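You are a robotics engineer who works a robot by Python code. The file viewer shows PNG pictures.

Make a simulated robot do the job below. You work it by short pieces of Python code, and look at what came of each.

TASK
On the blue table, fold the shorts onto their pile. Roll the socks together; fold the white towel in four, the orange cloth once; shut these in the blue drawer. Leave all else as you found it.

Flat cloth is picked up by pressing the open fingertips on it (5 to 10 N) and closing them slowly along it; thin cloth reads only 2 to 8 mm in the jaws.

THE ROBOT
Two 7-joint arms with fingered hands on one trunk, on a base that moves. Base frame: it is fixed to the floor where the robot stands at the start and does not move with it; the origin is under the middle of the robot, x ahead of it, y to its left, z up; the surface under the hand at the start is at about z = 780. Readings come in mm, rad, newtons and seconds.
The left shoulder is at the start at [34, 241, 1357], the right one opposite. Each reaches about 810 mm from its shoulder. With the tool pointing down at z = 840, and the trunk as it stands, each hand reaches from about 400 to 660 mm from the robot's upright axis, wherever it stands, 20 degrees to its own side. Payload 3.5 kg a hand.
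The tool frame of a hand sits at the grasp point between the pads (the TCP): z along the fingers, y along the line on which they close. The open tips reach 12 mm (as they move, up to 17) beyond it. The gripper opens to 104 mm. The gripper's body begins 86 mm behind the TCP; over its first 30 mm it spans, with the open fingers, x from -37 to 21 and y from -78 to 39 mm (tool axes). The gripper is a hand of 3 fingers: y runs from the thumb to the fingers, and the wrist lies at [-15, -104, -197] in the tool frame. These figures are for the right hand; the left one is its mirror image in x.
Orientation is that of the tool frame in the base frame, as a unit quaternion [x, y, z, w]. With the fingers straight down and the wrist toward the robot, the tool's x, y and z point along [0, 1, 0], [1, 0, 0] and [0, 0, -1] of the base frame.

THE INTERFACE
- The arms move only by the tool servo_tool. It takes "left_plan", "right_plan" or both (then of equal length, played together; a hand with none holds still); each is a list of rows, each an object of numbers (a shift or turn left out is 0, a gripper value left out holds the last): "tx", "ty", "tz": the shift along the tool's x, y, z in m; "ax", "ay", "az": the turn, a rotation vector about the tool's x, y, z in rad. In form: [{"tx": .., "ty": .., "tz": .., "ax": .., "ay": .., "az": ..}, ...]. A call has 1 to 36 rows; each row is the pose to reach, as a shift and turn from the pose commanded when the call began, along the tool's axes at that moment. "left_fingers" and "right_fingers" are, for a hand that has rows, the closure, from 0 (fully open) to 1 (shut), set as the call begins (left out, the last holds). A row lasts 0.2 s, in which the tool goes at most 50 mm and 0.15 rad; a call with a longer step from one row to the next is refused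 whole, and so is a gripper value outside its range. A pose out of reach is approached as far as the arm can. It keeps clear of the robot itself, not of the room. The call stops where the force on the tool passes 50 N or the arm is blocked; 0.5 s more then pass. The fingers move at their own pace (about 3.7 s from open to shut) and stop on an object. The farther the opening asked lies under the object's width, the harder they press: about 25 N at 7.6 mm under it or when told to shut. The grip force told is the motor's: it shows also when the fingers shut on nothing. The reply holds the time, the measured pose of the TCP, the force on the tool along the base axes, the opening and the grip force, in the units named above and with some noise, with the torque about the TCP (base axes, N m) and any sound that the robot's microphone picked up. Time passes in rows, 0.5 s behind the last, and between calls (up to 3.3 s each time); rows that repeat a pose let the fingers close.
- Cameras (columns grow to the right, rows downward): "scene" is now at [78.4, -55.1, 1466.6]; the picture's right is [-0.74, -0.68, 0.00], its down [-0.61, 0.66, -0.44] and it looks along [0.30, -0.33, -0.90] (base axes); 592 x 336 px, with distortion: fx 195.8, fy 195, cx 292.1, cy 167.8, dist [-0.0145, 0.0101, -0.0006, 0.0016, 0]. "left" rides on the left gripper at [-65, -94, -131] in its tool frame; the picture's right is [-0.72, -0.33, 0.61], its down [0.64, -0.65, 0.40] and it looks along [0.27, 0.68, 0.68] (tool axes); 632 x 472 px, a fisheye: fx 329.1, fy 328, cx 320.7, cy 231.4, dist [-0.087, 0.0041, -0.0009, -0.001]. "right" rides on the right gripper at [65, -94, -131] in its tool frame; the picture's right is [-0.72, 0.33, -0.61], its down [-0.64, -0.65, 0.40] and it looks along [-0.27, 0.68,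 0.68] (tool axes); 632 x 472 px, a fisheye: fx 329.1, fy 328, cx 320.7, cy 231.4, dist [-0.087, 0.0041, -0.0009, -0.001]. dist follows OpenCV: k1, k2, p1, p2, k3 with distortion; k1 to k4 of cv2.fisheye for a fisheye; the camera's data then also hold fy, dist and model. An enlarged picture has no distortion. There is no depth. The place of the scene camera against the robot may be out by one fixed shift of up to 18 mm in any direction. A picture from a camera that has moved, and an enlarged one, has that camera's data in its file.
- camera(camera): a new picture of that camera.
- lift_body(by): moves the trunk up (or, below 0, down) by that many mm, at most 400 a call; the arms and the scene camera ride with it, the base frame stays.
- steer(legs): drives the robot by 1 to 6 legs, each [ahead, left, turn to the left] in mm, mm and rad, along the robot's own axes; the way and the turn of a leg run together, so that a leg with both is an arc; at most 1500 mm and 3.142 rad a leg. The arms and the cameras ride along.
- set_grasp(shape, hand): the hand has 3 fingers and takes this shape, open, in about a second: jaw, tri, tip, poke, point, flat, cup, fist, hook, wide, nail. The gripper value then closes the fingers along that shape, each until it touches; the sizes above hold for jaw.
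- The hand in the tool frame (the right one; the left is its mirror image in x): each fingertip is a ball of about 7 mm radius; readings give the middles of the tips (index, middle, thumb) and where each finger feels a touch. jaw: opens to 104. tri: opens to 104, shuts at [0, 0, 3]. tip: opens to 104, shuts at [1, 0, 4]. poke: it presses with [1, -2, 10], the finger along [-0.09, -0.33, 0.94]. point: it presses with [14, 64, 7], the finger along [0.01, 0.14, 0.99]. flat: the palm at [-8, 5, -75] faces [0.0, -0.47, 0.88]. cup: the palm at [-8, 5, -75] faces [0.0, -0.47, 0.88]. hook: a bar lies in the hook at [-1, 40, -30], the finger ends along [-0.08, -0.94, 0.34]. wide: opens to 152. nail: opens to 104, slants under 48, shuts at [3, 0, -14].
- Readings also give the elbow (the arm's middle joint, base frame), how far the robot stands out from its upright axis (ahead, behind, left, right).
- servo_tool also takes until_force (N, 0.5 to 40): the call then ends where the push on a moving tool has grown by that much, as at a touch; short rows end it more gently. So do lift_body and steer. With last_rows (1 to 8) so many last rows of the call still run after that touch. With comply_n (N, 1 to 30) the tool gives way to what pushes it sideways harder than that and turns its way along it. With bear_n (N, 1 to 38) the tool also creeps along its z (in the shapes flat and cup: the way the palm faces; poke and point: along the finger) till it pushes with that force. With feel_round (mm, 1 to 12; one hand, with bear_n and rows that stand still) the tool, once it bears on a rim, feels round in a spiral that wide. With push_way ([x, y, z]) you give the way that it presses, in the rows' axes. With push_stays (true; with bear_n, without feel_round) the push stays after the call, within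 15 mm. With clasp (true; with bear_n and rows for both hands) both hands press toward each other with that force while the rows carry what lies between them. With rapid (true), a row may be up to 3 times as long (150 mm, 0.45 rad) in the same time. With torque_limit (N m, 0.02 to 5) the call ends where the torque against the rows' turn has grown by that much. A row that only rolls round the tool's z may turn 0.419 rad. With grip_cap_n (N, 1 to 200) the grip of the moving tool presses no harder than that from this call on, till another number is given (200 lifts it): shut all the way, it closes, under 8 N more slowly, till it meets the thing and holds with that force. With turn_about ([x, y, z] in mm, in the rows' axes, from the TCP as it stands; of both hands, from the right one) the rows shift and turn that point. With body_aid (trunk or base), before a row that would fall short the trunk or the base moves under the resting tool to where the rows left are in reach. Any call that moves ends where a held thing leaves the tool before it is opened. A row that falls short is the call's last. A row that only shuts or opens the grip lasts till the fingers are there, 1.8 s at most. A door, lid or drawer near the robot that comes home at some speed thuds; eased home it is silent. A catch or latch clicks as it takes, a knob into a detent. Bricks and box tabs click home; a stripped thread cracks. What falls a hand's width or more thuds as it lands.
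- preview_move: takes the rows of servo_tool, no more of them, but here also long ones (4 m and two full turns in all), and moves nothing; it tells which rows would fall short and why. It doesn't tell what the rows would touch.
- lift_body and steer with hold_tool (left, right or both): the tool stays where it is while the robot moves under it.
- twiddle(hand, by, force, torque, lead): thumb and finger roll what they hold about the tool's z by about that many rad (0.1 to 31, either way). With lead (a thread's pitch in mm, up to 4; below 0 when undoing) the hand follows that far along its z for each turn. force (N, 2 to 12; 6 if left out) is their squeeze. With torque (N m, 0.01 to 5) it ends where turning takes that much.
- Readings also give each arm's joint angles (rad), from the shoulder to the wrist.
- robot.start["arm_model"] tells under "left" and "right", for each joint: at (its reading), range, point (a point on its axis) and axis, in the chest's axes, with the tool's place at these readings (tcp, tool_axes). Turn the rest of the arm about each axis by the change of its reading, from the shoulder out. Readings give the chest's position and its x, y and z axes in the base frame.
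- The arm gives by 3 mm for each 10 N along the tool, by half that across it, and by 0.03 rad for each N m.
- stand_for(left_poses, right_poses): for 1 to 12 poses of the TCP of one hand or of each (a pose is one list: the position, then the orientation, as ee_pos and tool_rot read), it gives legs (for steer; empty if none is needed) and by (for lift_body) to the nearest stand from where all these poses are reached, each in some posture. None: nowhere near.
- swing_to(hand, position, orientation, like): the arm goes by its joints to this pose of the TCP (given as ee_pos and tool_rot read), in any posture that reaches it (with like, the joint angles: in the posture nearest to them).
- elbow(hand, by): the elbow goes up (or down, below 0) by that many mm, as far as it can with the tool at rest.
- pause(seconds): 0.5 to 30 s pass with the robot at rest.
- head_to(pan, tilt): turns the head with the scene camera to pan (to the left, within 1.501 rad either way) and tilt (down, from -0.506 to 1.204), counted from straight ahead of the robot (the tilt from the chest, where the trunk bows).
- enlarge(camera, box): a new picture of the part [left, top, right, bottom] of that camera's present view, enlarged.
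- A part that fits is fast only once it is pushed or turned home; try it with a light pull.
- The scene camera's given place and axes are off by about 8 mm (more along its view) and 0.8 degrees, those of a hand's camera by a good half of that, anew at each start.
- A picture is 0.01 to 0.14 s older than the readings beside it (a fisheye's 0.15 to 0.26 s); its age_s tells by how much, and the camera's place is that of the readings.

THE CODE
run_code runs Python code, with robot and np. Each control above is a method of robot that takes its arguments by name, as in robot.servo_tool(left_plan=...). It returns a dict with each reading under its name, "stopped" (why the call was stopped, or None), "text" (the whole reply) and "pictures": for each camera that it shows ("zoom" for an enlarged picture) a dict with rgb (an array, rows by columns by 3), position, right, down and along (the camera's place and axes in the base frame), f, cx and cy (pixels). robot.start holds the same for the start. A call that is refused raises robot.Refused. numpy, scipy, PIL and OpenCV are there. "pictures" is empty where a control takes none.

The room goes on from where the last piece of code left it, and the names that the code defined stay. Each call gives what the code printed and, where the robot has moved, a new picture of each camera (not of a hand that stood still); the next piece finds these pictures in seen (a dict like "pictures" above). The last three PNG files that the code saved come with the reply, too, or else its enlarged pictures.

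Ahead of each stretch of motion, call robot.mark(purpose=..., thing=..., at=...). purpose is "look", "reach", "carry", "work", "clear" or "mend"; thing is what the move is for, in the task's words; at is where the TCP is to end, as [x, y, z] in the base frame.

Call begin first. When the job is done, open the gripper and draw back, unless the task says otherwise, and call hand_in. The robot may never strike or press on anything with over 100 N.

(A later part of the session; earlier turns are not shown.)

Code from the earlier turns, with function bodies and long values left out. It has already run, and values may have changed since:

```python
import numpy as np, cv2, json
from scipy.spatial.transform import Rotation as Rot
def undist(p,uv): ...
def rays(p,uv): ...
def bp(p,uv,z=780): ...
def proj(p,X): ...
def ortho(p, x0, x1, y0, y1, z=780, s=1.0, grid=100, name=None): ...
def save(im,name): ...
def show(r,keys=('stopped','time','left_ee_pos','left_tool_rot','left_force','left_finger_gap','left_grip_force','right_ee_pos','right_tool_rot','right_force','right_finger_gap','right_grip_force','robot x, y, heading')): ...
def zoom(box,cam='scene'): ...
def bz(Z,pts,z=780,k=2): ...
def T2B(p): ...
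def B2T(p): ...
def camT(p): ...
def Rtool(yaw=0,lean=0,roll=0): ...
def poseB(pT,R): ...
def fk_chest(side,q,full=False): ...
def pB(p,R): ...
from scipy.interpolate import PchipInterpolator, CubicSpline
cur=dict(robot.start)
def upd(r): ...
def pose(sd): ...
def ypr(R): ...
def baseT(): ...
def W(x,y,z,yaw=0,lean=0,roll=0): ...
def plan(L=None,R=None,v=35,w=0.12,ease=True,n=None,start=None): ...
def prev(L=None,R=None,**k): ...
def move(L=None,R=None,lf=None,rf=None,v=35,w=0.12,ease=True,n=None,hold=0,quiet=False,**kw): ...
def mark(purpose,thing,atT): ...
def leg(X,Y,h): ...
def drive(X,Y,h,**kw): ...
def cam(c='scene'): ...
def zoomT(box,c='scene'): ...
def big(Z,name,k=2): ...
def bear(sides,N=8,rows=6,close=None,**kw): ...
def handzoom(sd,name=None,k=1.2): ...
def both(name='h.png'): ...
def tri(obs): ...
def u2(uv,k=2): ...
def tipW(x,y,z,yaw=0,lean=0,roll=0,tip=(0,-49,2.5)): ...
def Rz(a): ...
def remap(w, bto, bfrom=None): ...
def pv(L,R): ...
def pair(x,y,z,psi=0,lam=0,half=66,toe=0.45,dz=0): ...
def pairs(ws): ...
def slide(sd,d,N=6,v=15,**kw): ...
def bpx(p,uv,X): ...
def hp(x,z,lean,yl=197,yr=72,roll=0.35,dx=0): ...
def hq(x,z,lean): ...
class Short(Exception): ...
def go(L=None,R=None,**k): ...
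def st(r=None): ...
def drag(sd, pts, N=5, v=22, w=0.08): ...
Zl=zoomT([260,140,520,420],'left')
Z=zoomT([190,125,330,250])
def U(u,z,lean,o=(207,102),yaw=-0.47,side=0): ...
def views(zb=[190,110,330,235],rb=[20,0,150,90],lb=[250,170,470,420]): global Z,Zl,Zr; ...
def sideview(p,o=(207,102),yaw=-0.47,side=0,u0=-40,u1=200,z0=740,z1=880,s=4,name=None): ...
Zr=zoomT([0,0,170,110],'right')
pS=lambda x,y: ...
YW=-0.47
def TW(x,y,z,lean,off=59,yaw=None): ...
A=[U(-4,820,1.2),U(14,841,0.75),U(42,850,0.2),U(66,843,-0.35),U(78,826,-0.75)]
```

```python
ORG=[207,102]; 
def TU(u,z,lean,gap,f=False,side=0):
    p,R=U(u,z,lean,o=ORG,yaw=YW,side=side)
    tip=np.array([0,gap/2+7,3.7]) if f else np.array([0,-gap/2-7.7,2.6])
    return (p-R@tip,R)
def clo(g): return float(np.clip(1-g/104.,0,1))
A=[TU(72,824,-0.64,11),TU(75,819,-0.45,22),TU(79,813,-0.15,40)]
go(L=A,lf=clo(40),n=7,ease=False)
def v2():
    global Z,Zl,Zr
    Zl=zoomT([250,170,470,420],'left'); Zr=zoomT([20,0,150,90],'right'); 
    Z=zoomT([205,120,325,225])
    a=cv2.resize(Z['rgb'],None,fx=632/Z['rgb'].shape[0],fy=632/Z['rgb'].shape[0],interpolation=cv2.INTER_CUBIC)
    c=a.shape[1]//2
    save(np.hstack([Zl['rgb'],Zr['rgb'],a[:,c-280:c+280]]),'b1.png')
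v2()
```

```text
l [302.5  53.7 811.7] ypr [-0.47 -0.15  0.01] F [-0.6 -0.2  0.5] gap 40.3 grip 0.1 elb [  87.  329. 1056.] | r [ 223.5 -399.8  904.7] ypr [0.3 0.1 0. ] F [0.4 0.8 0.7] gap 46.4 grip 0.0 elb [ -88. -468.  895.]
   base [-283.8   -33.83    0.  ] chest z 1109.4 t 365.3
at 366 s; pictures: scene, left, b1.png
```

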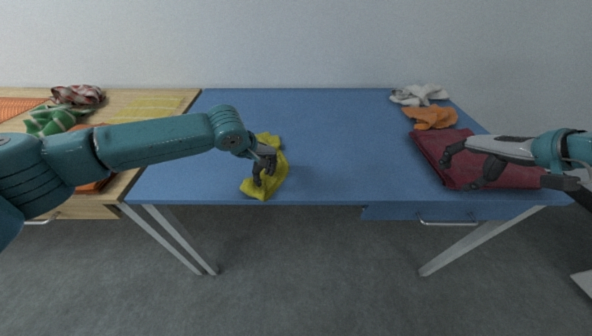

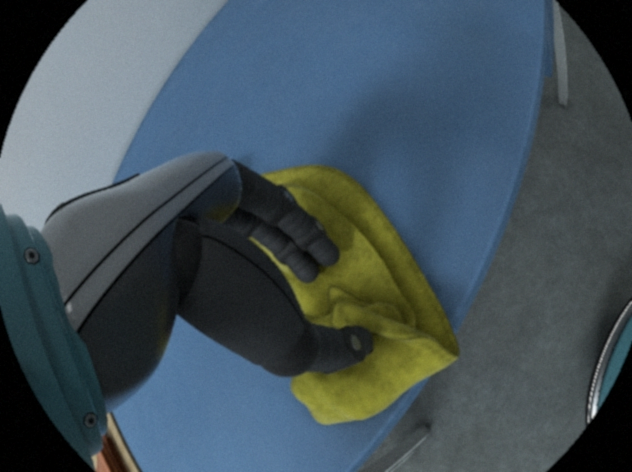

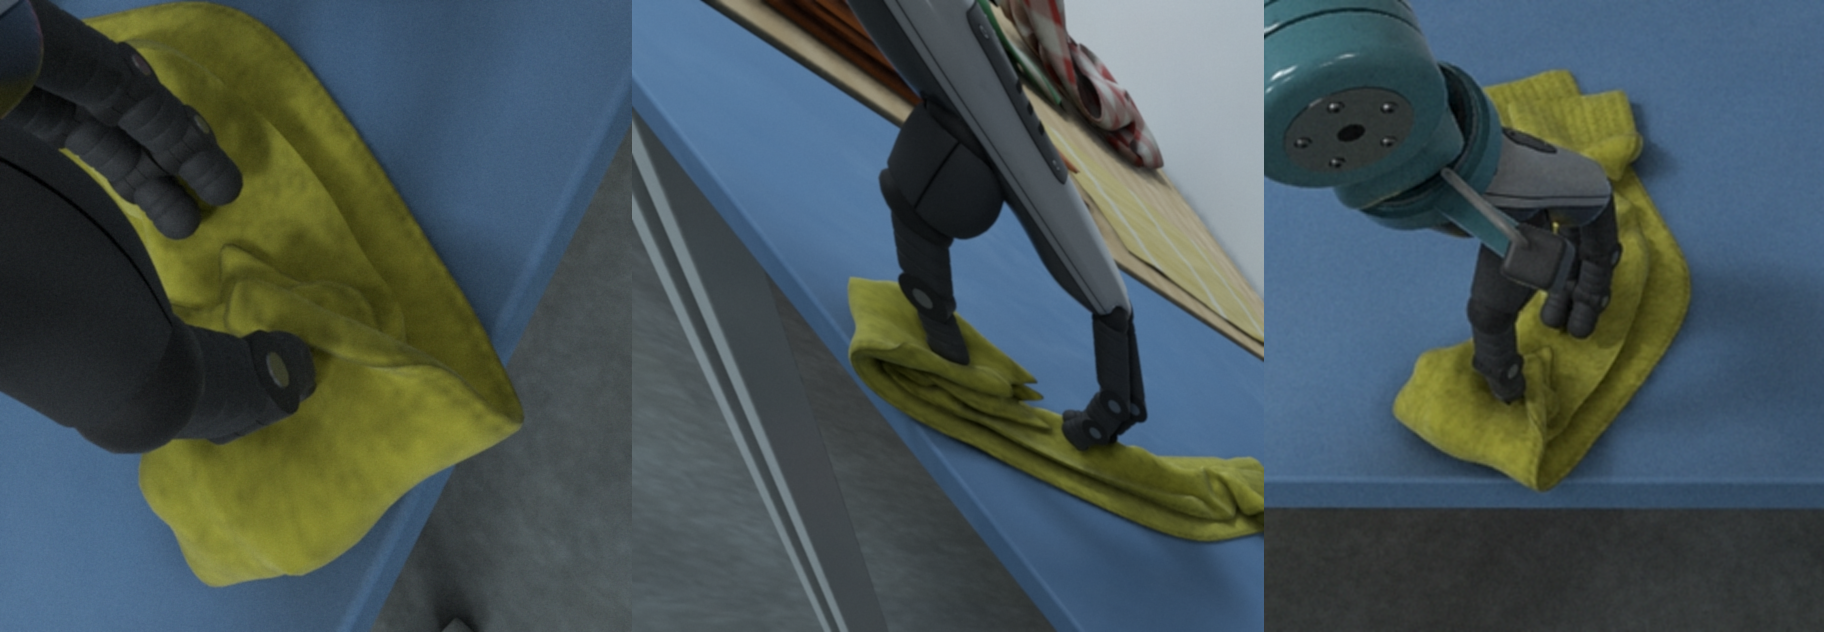

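```python
def TF(t,f,side=0):
    # pose from thumb tip (u,z) and finger tip (u,z); returns pose and gap
    t=np.array(t,float);f=np.array(f,float);d=f-t; g=np.linalg.norm(d)-14.7
    return TU(t[0],t[1],np.arctan2(d[1],d[0])+1.1/np.linalg.norm(d),g,side=side),g
mark('work','socks',U(65,797,0.25)[0])
A=[TF((58,836),(123,836)),TF((29,818),(107,828)),TF((26,789),(104,806))]
print([round(a[1]) for a in A])
go(L=[a[0] for a in A],lf=clo(A[-1][1]),v=12,w=0.1)
v2()
```

```text
[50, 64, 65]
l [265.1  72.7 800.7] ypr [-0.47  0.23 -0.  ] F [ 0.5  0.4 -0.3] gap 64.6 grip 0.0 elb [  27.  404. 1016.] | r [ 223.5 -399.6  904.9] ypr [0.3 0.1 0. ] F [0.9 0.2 1.1] gap 46.4 grip 0.0 elb [ -88. -469.  894.]
   base [-283.84  -33.74    0.  ] chest z 1109.1 t 368.4
at 369 s; pictures: scene, left, b1.png
```

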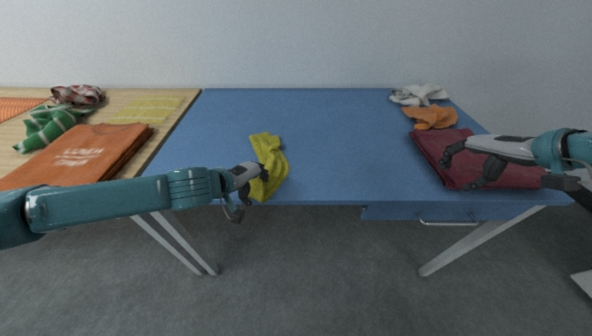

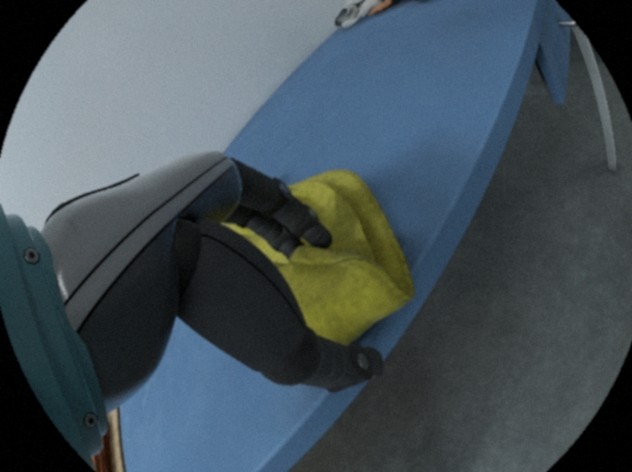

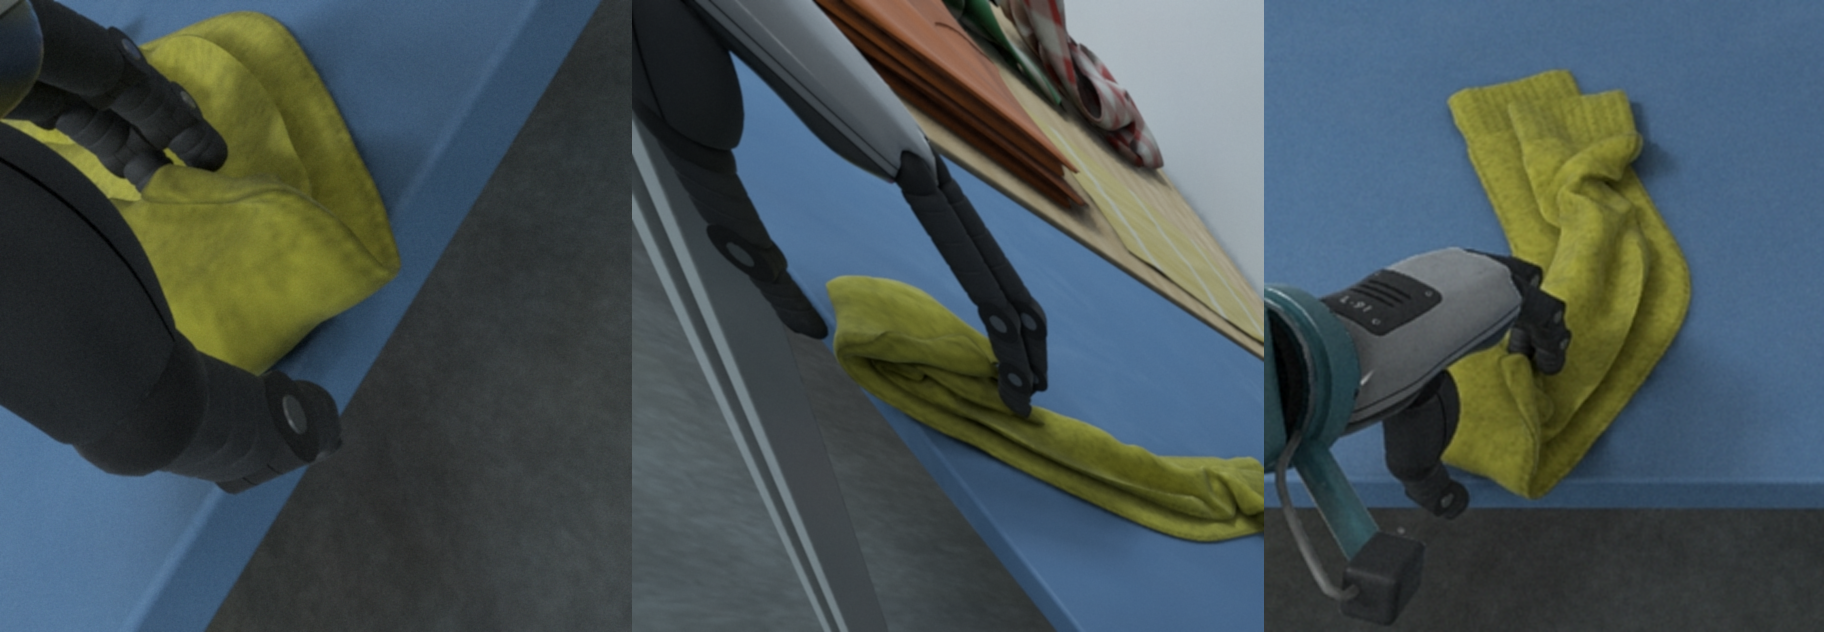

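```python
def rows_from(poses,side='left'):
    p0,R0=pose(side); out=[]
    for p,R in poses:
        d=(p-p0)@R0; a=Rot.from_matrix(R0.T@R).as_rotvec()
        out.append(dict(tx=float(d[0]/1e3),ty=float(d[1]/1e3),tz=float(d[2]/1e3),ax=float(a[0]),ay=float(a[1]),az=float(a[2])))
    return out
def uz(p):
    d=np.array(p[:2])-np.array(ORG); return np.array([d[0]*np.cos(YW)+d[1]*np.sin(YW),p[2],-d[0]*np.sin(YW)+d[1]*np.cos(YW)])
def tipsU():
    p,R=pose('left'); g=cur['left_finger_gap']
    return uz(p+R@np.array([0,-g/2-7.7,2.6])),uz(p+R@np.array([0,g/2+7,3.7]))
def leanU():
    p,R=pose('left'); a=np.array([np.cos(YW),np.sin(YW),0]); return float(np.arctan2(R[:,2]@a,-R[2,2]))
def stroke(keys,gap,f=True,dry=False,**kw):
    # keys: (t,u,z,lean[,side]) of the finger tips (f) or the thumb tip; the gap moves at 28 mm/s
    g0=cur['left_finger_gap']; t0=tipsU()[1 if f else 0]
    K=np.array([[0,t0[0],t0[1],leanU(),t0[2]]]+[list(k)+[0]*(5-len(k)) for k in keys],float)
    tt=np.arange(1,int(round(K[-1,0]/0.2))+1)*0.2; tt[-1]=K[-1,0]
    Q=PchipInterpolator(K[:,0],K[:,1:])(tt); G=g0+np.sign(gap-g0)*np.minimum(28*tt,abs(gap-g0))
    ps=[TU(q[0],q[1],q[2],g,f,side=q[3]) for q,g in zip(Q,G)]
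    o=[uz(p+R@(np.array([0,-g/2-7.7,2.6]) if f else np.array([0,g/2+7,3.7])))[:2].round() for (p,R),g in zip(ps,G)]
    print('other tip:',' '.join('%d,%d'%tuple(x) for x in o))
    rows=rows_from(ps); t=robot.preview_move(left_plan=rows)['text']
    if 'every row' not in t: raise Short(t)
    if dry: return
    if abs(gap-g0)>1.5: kw['left_fingers']=clo(gap)
    r=upd(robot.servo_tool(left_plan=rows,**kw)); st(r); print('tips',[x.round() for x in tipsU()]); return r
stroke([(0.7,104,804,0.27),(1.2,104,803,0.17),(1.8,105,802,-0.2),(2.4,107,802,-0.6),(3.0,112,803,-0.88)],24)
v2()
```

```text
other tip: 32,788 38,788 43,789 49,790 54,793 59,796 64,801 66,806 67,811 69,816 72,821 76,825 79,828 84,831 88,834
Traceback (most recent call last):
  File "code99", line 28, in <module>
    stroke([(0.7,104,804,0.27),(1.2,104,803,0.17),(1.8,105,802,-0.2),(2.4,107,802,-0.6),(3.0,112,803,-0.88)],24)
    ~~~~~~^^^^^^^^^^^^^^^^^^^^^^^^^^^^^^^^^^^^^^^^^^^^^^^^^^^^^^^^^^^^^^^^^^^^^^^^^^^^^^^^^^^^^^^^^^^^^^^^^^^^^^
  File "code99", line 24, in stroke
    if 'every row' not in t: raise Short(t)
                             ^^^^^^^^^^^^^^
Short: left hand would fall short: row 15 (row 15: the arm is stretched; short by 4.0 mm and 0.07 rad; the last pose is in reach with the trunk moved by -150.0 mm; with body_aid the robot looks for a place from which the rows are in reach)
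left fingertips at the last pose, as now bent (base frame): [[310.0, -73.0, 786.0], [322.0, -61.0, 787.0], [280.0, -31.0, 849.0]]
at 369 s; pictures: scene
```

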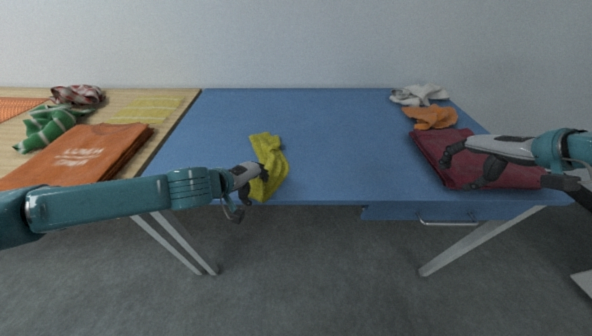

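```python
drive(-194,-34,0,hold_tool='both')
print(tipsU())
stroke([(0.7,104,804,0.27),(1.2,104,803,0.17),(1.8,104,802,-0.2),(2.4,104,802,-0.6),(3.0,106,803,-0.88)],24)
v2()
```

```text
l [264.   73.3 800.3] ypr [-0.47  0.23  0.  ] F [ 0.7  1.  -0.4] gap 64.6 grip 0.1 elb [  87.  426. 1003.] | r [ 223.2 -398.6  904.9] ypr [0.3 0.1 0. ] F [1.  0.3 0.3] gap 46.4 grip 0.0 elb [ -65. -467.  874.]
   base [-195.64  -31.35    0.  ] chest z 1109.1 t 371.0
(array([ 25.46695096, 788.63331773,   0.1893424 ]), array([102.92228827, 805.67331625,   0.28511169]))
other tip: 32,788 38,788 43,789 49,790 54,793 59,796 64,801 65,806 66,811 68,816 70,821 73,825 76,828 79,831 82,834
l [292.9  58.1 819.9] ypr [-0.48 -0.88 -0.01] F [-1.4 -1.5  1.2] gap 8.0 grip 0.5 elb [ 199.  249. 1055.] | r [ 223.6 -398.5  905. ] ypr [0.3 0.1 0. ] F [0.1 1.  0.9] gap 46.4 grip 0.0 elb [ -65. -468.  874.]
   base [-195.55  -31.32    0.  ] chest z 1109.3 t 374.5
tips [array([ 87., 827.,  -0.]), array([101., 809.,  -0.])]
at 375 s; pictures: scene, left, b1.png
```

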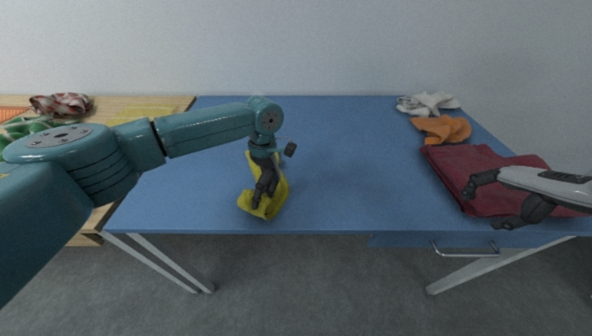

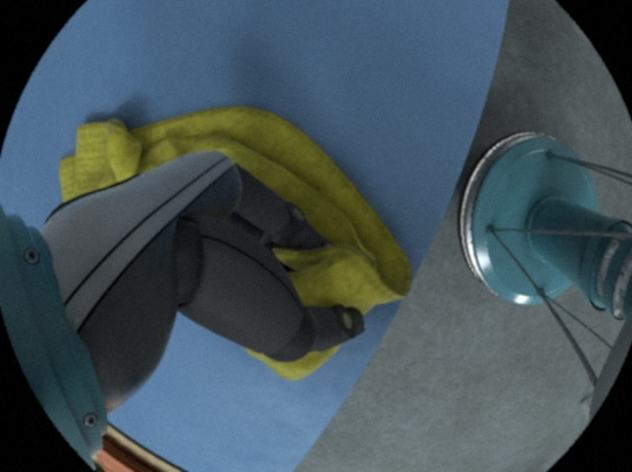

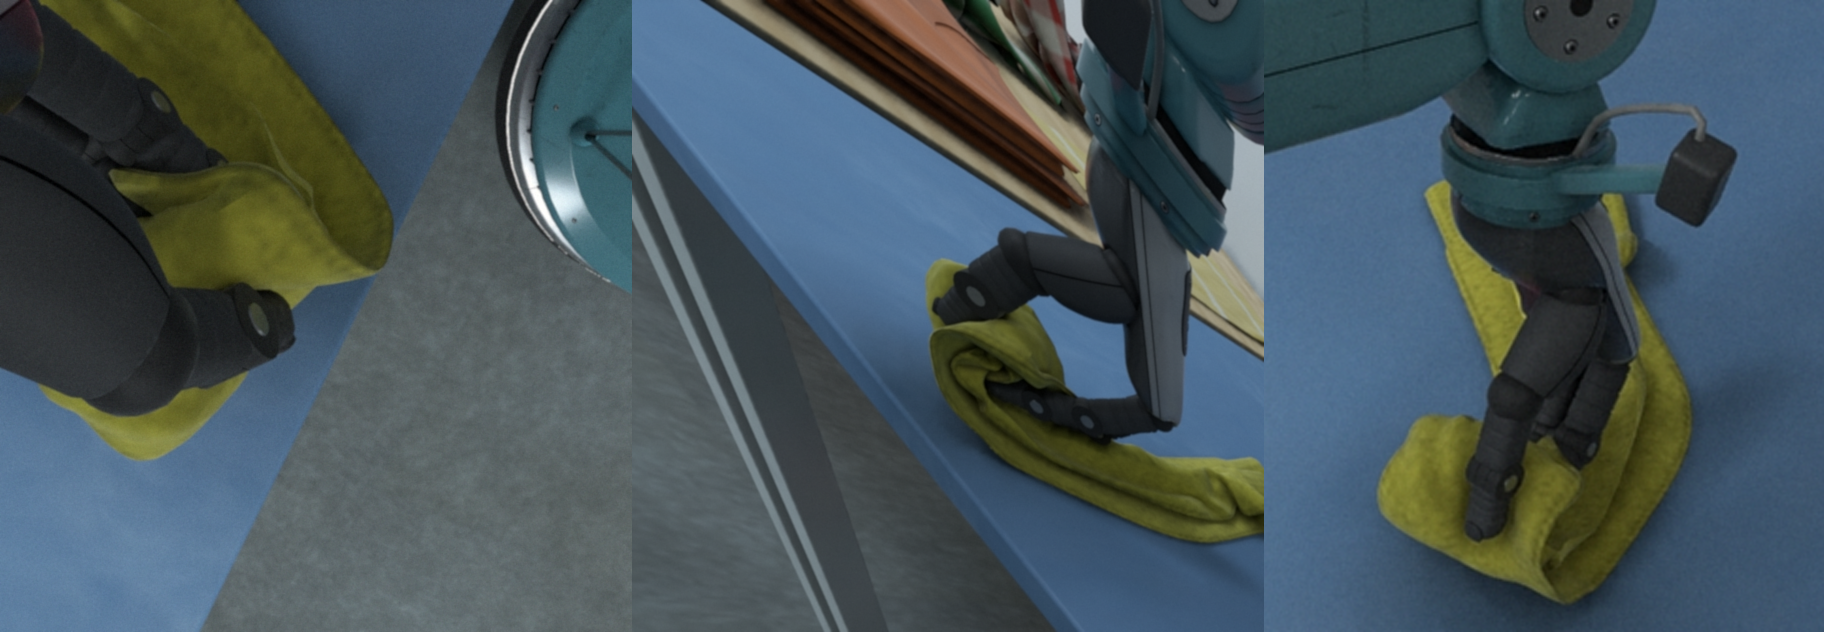

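```python
for k,v in cur.items():
    if 'left' in k and k not in('pictures',): print(k,v)
Zr=zoomT([40,10,150,90],'right')
sideview(Zr,name='sv.png',u0=30,u1=230,z0=750,z1=920,s=4)
```

```text
left_ee_pos [294.8, -47.6, 819.9]
left_tool_rot [0.844, 0.328, -0.156, -0.396]
left_force [-1.8, -0.9, 1.2]
left_ft_torque [0.01, -0.3, -0.09]
left_finger_gap 8.0
left_grip_force 0.5
left_shape jaw
left_fingertips [[-6.1, 9.4, 4.0], [10.9, 8.7, 3.9], [0.0, -16.0, 3.0]]
left_joint angles [1.623, 0.232, -1.569, 1.213, 1.546, -1.681, 0.515]
left_elbow [273.0, 164.0, 1055.0]
trunk travel left (down, up) [-203.0, 551.0]
left joints allow a turn about the tool's z of [1.047, -1.396]
left_mean force [3.95, 0.47, -2.92]
stopped in row 5 (left hand) the held thing left the tool; the commanded pose is now the measured one
left hand out of reach, approached as far as the arm can row 1 (row 1: joint 4 at its end (1 is at the shoulder); short by 1.0 mm and 0.0 rad)
at 375 s; pictures: sv.png
```

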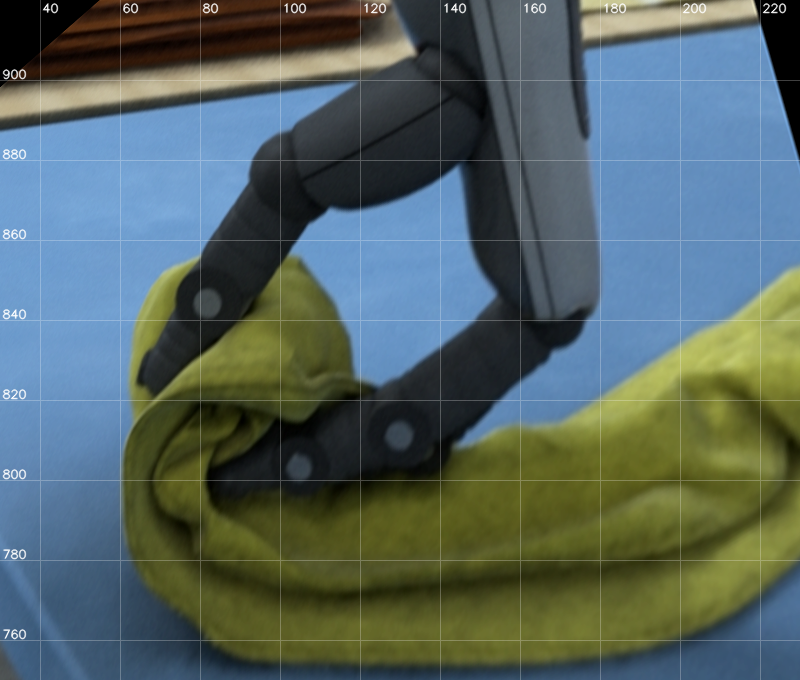

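```python
stroke([(0.6,114,810,-0.72),(1.2,132,812,-0.45),(1.8,146,820,-0.2),(2.4,138,846,0.15),(3.0,121,848,0.5),(3.6,113,838,0.72)],60)
v2()
Zr=zoomT([40,10,150,90],'right')
sideview(Zr,name='sv.png',u0=30,u1=230,z0=750,z1=920,s=4)
```

```text
other tip: 86,831 86,834 85,837 84,838 83,838 82,837 81,837 79,837 75,836 70,836 67,839 64,836 61,828 57,820 55,813 55,806 55,798 56,790
l [280.5  64.6 818.6] ypr [-0.48  0.72  0.01] F [1.2 2.  2.3] gap 57.8 grip 0.0 elb [ 40. 437. 964.] | r [ 223.6 -398.7  904.7] ypr [0.3 0.1 0. ] F [0.6 0.4 0.9] gap 46.4 grip 0.0 elb [ -65. -468.  874.]
   base [-195.55  -31.32    0.  ] chest z 1108.9 t 378.8
tips [array([ 57., 793.,   0.]), array([112., 839.,  -0.])]
at 380 s; pictures: scene, left, b1.png, sv.png
```

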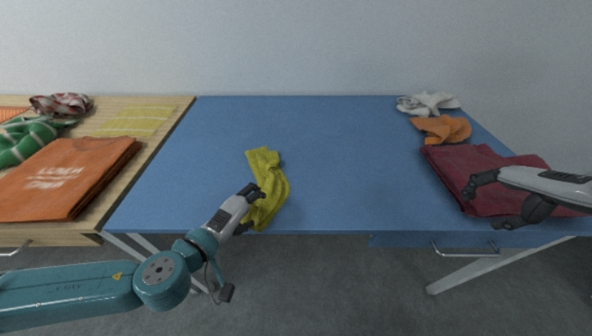

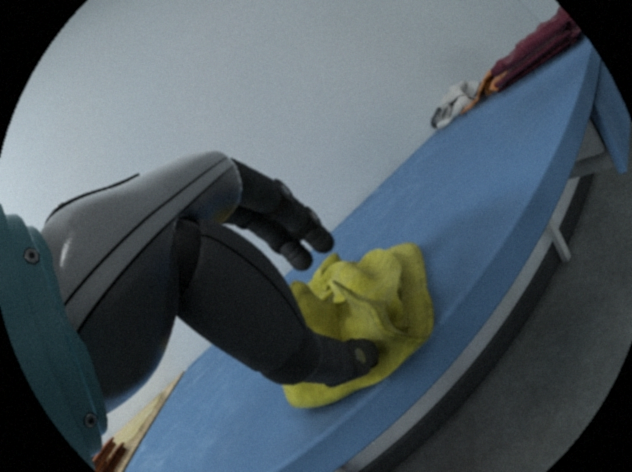

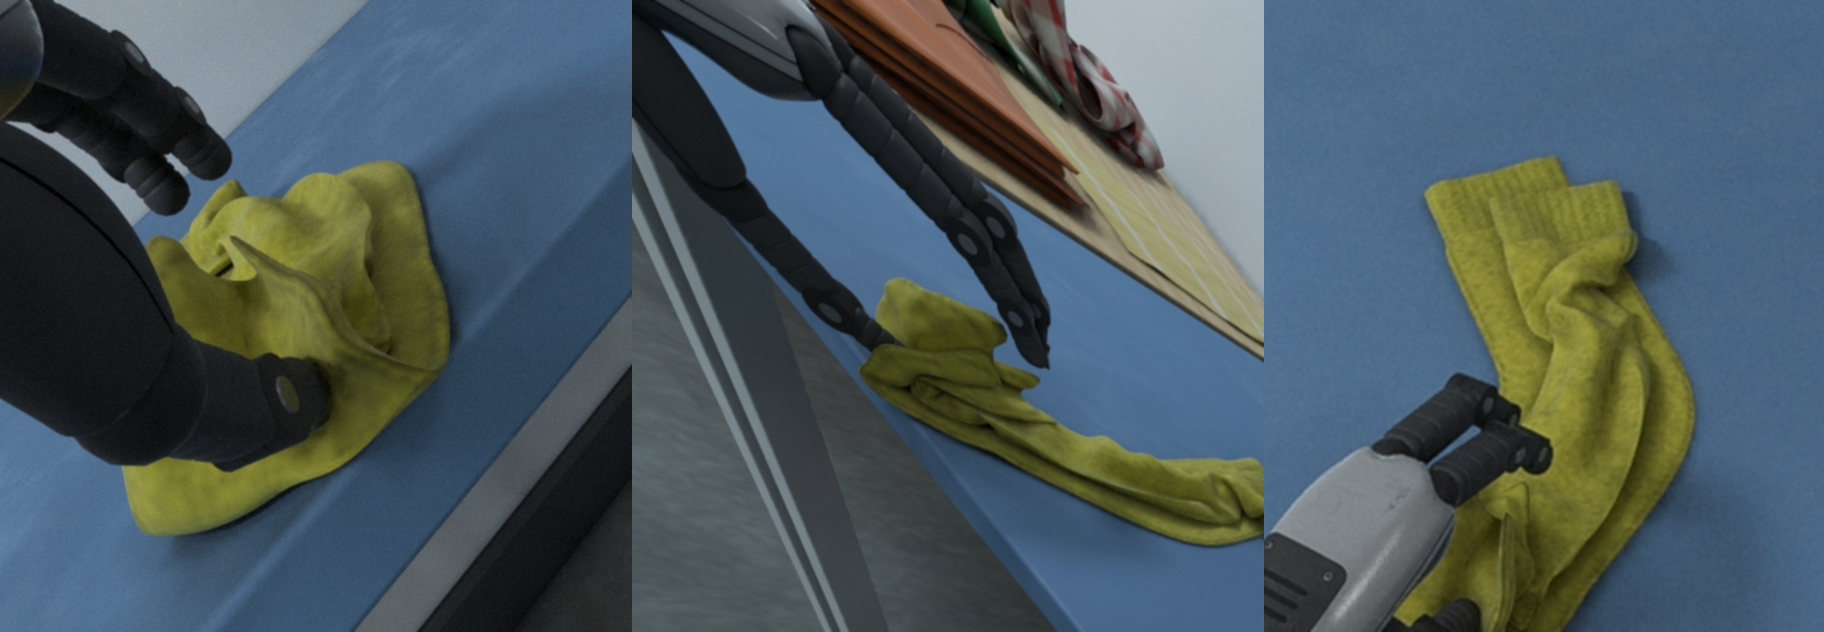

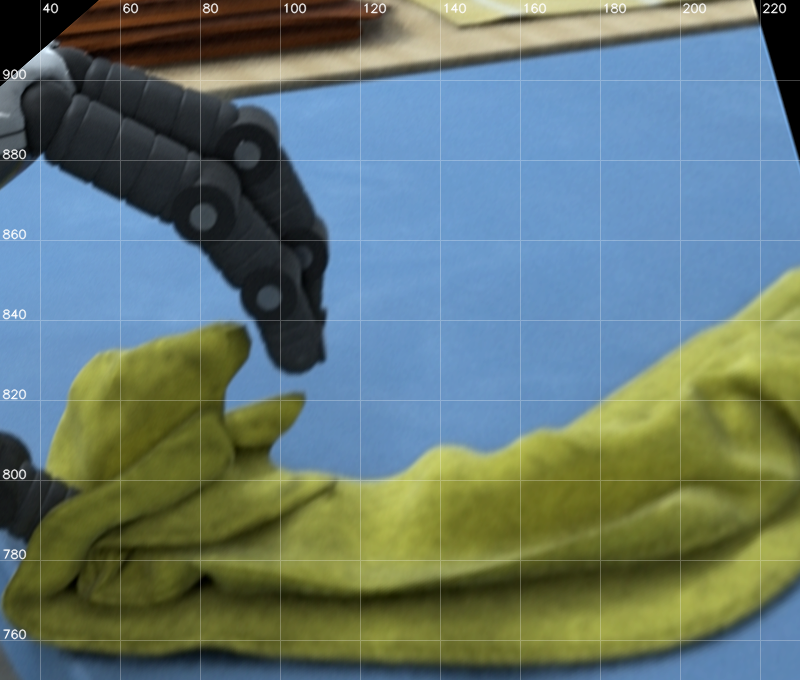

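```python
mark('work','socks',U(35,780,0.9)[0])
stroke([(0.6,104,850,0.45),(1.2,82,828,0.3),(1.8,77,798,0.33)],58)
def down():
    p,R=pose('left'); return [float(x) for x in R.T@np.array([0,0,-1.])]
stroke([(0.4,77,798,0.35),(1.2,62,798,0.6),(2.0,45,798,0.9)],34,bear_n=3.5,push_way=down())
v2()
Zr=zoomT([0,0,150,100],'right')
sideview(Zr,name='sv.png',u0=-20,u1=180,z0=730,z1=900,s=4)
```

```text
other tip: 51,805 44,814 38,819 29,820 19,815 12,808 10,798 8,788 8,775
l [245.7  82.5 788.7] ypr [-0.47  0.34  0.  ] F [0.2 1.6 2.7] gap 62.7 grip 0.1 elb [ 60. 441. 991.] | r [ 223.6 -398.8  904.9] ypr [0.3 0.1 0. ] F [0.6 0.3 0.5] gap 46.4 grip 0.0 elb [ -65. -468.  874.]
   base [-195.55  -31.32    0.  ] chest z 1108.3 t 382.0
tips [array([  7., 773.,   0.]), array([ 81., 798.,   0.])]
other tip: 11,775 14,776 17,776 20,775 23,774 21,771 19,769 17,766 15,763 14,761
l [231.6  88.9 779.4] ypr [-0.47  0.9  -0.  ] F [3.3 1.2 2.7] gap 33.8 grip 0.0 elb [-13. 449. 941.] | r [ 223.6 -398.9  904.9] ypr [0.3 0.1 0. ] F [0.5 0.2 0.6] gap 46.4 grip 0.0 elb [ -65. -468.  873.]
   base [-195.55  -31.32    0.  ] chest z 1108.3 t 384.9
tips [array([ 15., 759.,  -1.]), array([ 46., 796.,  -1.])]
at 385 s; pictures: scene, left, b1.png, sv.png
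```

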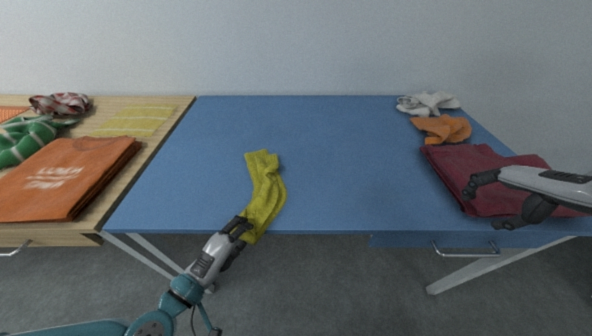

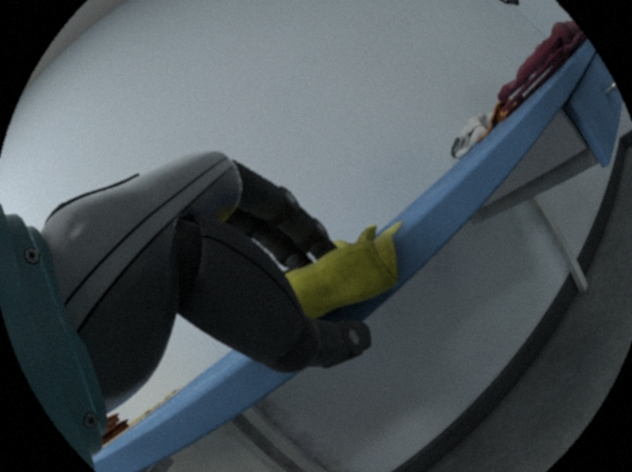

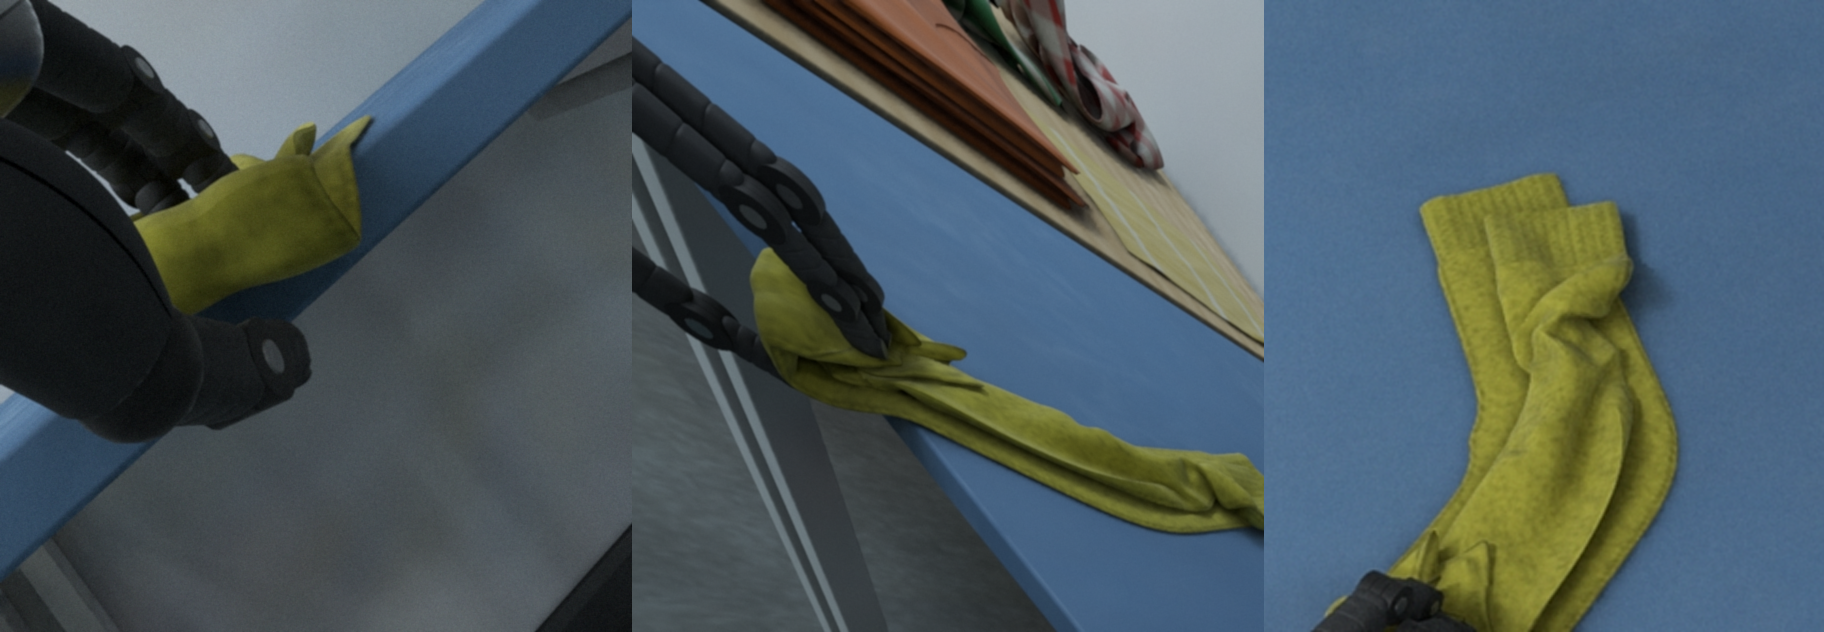

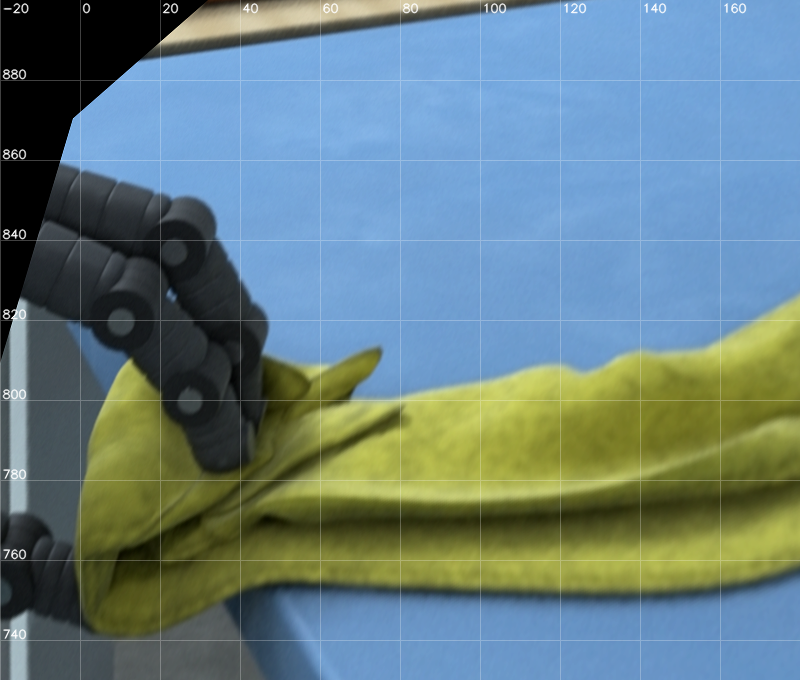

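```python
stroke([(0.4,45,797,0.85),(0.8,43,802,0.9),(1.2,41,807,1.1),(1.8,40,810,1.25)],0)
v2()
```

```text
other tip: 17,764 20,770 23,776 26,782 30,788 33,794 34,795 34,796 34,796
l [237.5  87.1 802.5] ypr [-0.45  1.25 -0.02] F [ 3.2  2.2 -2.6] gap 6.8 grip 24.7 elb [-10. 428. 917.] | r [ 223.6 -398.8  904.8] ypr [0.3 0.1 0. ] F [0.3 0.6 0.5] gap 46.4 grip 0.0 elb [ -65. -467.  874.]
   base [-195.55  -31.32    0.  ] chest z 1109.4 t 387.0
tips [array([ 33., 791.,   1.]), array([ 41., 811.,   1.])]
at 387 s; pictures: scene, left, b1.png
```

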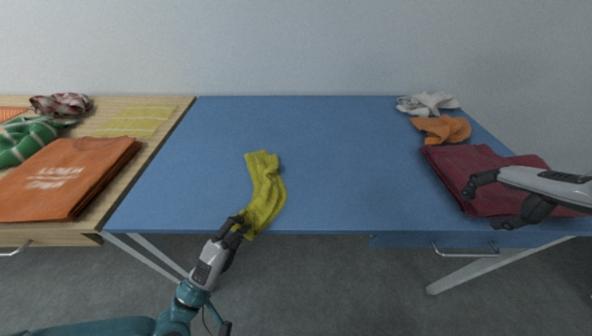

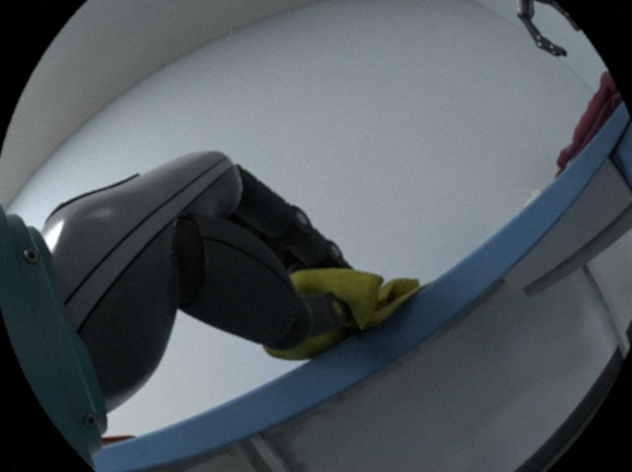

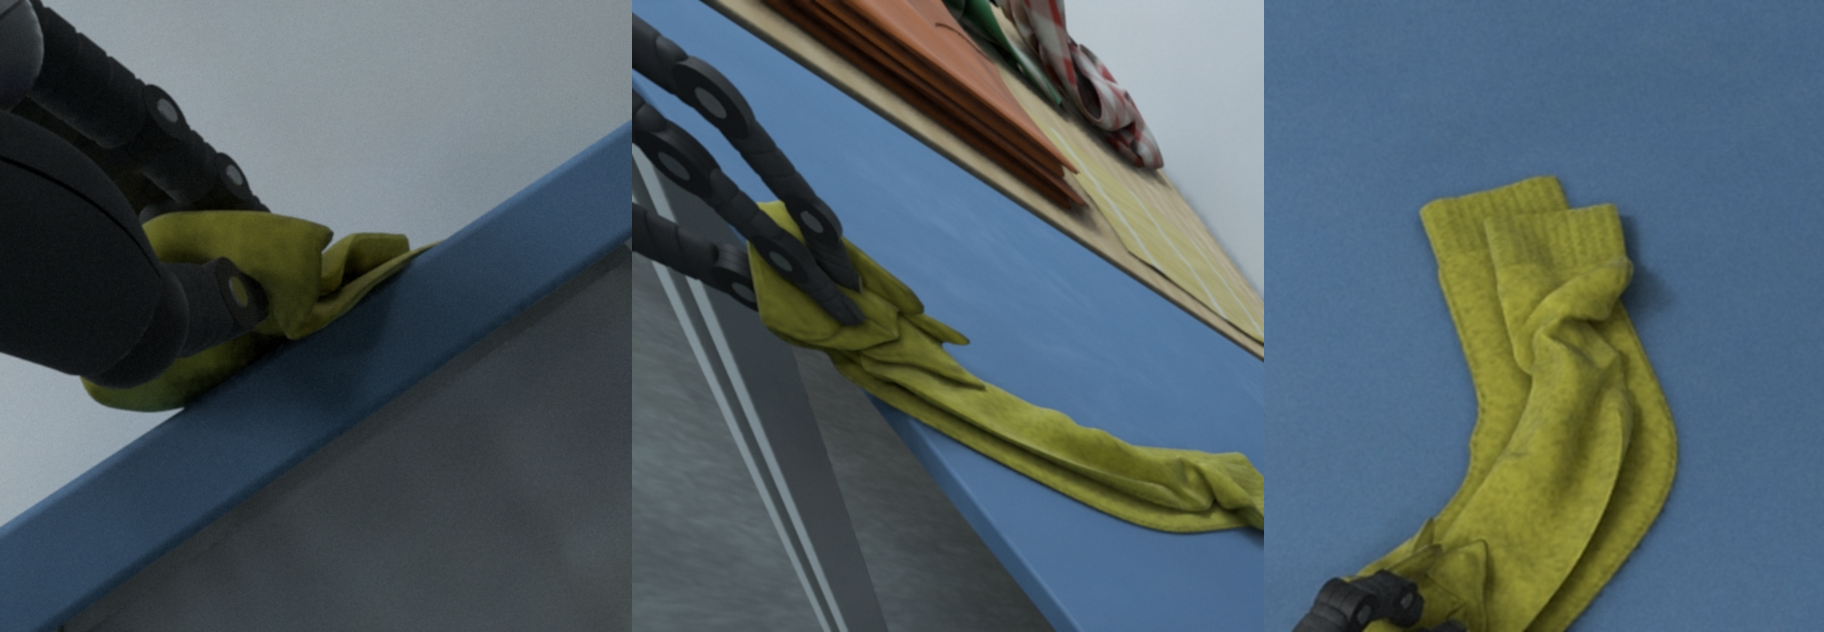

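```python
def UY(u,z,lean,yaw,side=0):
    p,_=U(u,z,lean,o=ORG,yaw=YW,side=side); return (p,Rtool(yaw,lean,0))
A=[UY(42,835,0.8,-0.46),UY(62,862,0.2,-0.42),UY(82,866,-0.4,-0.36,1),UY(100,852,-0.8,-0.3,3),UY(114,828,-0.9,-0.25,5)]
mark('work','socks',A[-1][0])
go(L=A,v=14,w=0.125)
def v2(zb=[205,140,325,245]):
    global Z,Zl,Zr
    Zl=zoomT([250,170,470,420],'left'); Zr=zoomT([20,0,150,90],'right'); 
    Z=zoomT(zb)
    a=cv2.resize(Z['rgb'],None,fx=632/Z['rgb'].shape[0],fy=632/Z['rgb'].shape[0],interpolation=cv2.INTER_CUBIC)
    c=a.shape[1]//2
    save(np.hstack([Zl['rgb'],Zr['rgb'],a[:,c-280:c+280]]),'b1.png')
v2()
sideview(zoomT([40,10,150,90],'right'),name='sv.png',u0=30,u1=230,z0=750,z1=920,s=4);
```

```text
Traceback (most recent call last):
  File "code105", line 5, in <module>
    go(L=A,v=14,w=0.125)
    ~~^^^^^^^^^^^^^^^^^^
  File "code74", line 7, in go
    raise Short(' | '.join(l for l in r['text'].split('\n') if 'fingertips' not in l))
Short: left hand would fall short: row 7, 8 (row 7: joint 4 at its end (1 is at the shoulder); short by 5.0 mm and 0.07 rad; another posture of the arm reaches the last pose; with body_aid the robot looks for a place from which the rows are in reach)
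at 387 s; pictures: scene
```

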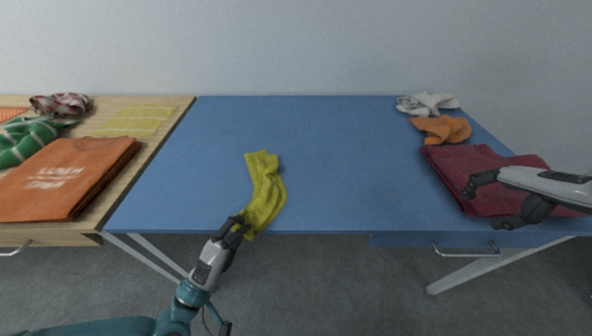

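```python
for A in ([UY(50,826,0.8,-0.46),UY(72,850,0.2,-0.42),UY(88,863,-0.4,-0.36,1),UY(104,852,-0.8,-0.3,3),UY(118,828,-0.9,-0.25,6)],
          [UY(55,822,0.8,-0.46),UY(80,845,0.2,-0.42),UY(92,862,-0.4,-0.36,1),UY(106,852,-0.8,-0.3,3),UY(120,828,-0.9,-0.25,6)]):
    try:
        mark('work','socks',A[-1][0]); go(L=A,v=14,w=0.125); break
    except Short as e:
        print(e)
        if 'would fall' not in str(e): break
def v2(zb=[205,140,325,245]):
    global Z,Zl,Zr
    Zl=zoomT([250,170,470,420],'left'); Zr=zoomT([20,0,150,90],'right'); 
    Z=zoomT(zb)
    a=cv2.resize(Z['rgb'],None,fx=632/Z['rgb'].shape[0],fy=632/Z['rgb'].shape[0],interpolation=cv2.INTER_CUBIC)
    c=a.shape[1]//2
    save(np.hstack([Zl['rgb'],Zr['rgb'],a[:,c-280:c+280]]),'b1.png')
v2()
sideview(zoomT([40,10,150,90],'right'),name='sv.png',u0=30,u1=230,z0=750,z1=920,s=4);
```

```text
l [315.2  53.3 828.1] ypr [-0.25 -0.9   0.  ] F [-0.9 -1.4  1.9] gap 1.5 grip 24.9 elb [ 198.  233. 1044.] | r [ 223.7 -398.8  904.8] ypr [0.3 0.1 0. ] F [0.7 0.4 0.3] gap 46.4 grip 0.1 elb [ -66. -467.  874.]
   base [-195.55  -31.32    0.  ] chest z 1109.7 t 391.7
at 393 s; pictures: scene, left, b1.png, sv.png
```

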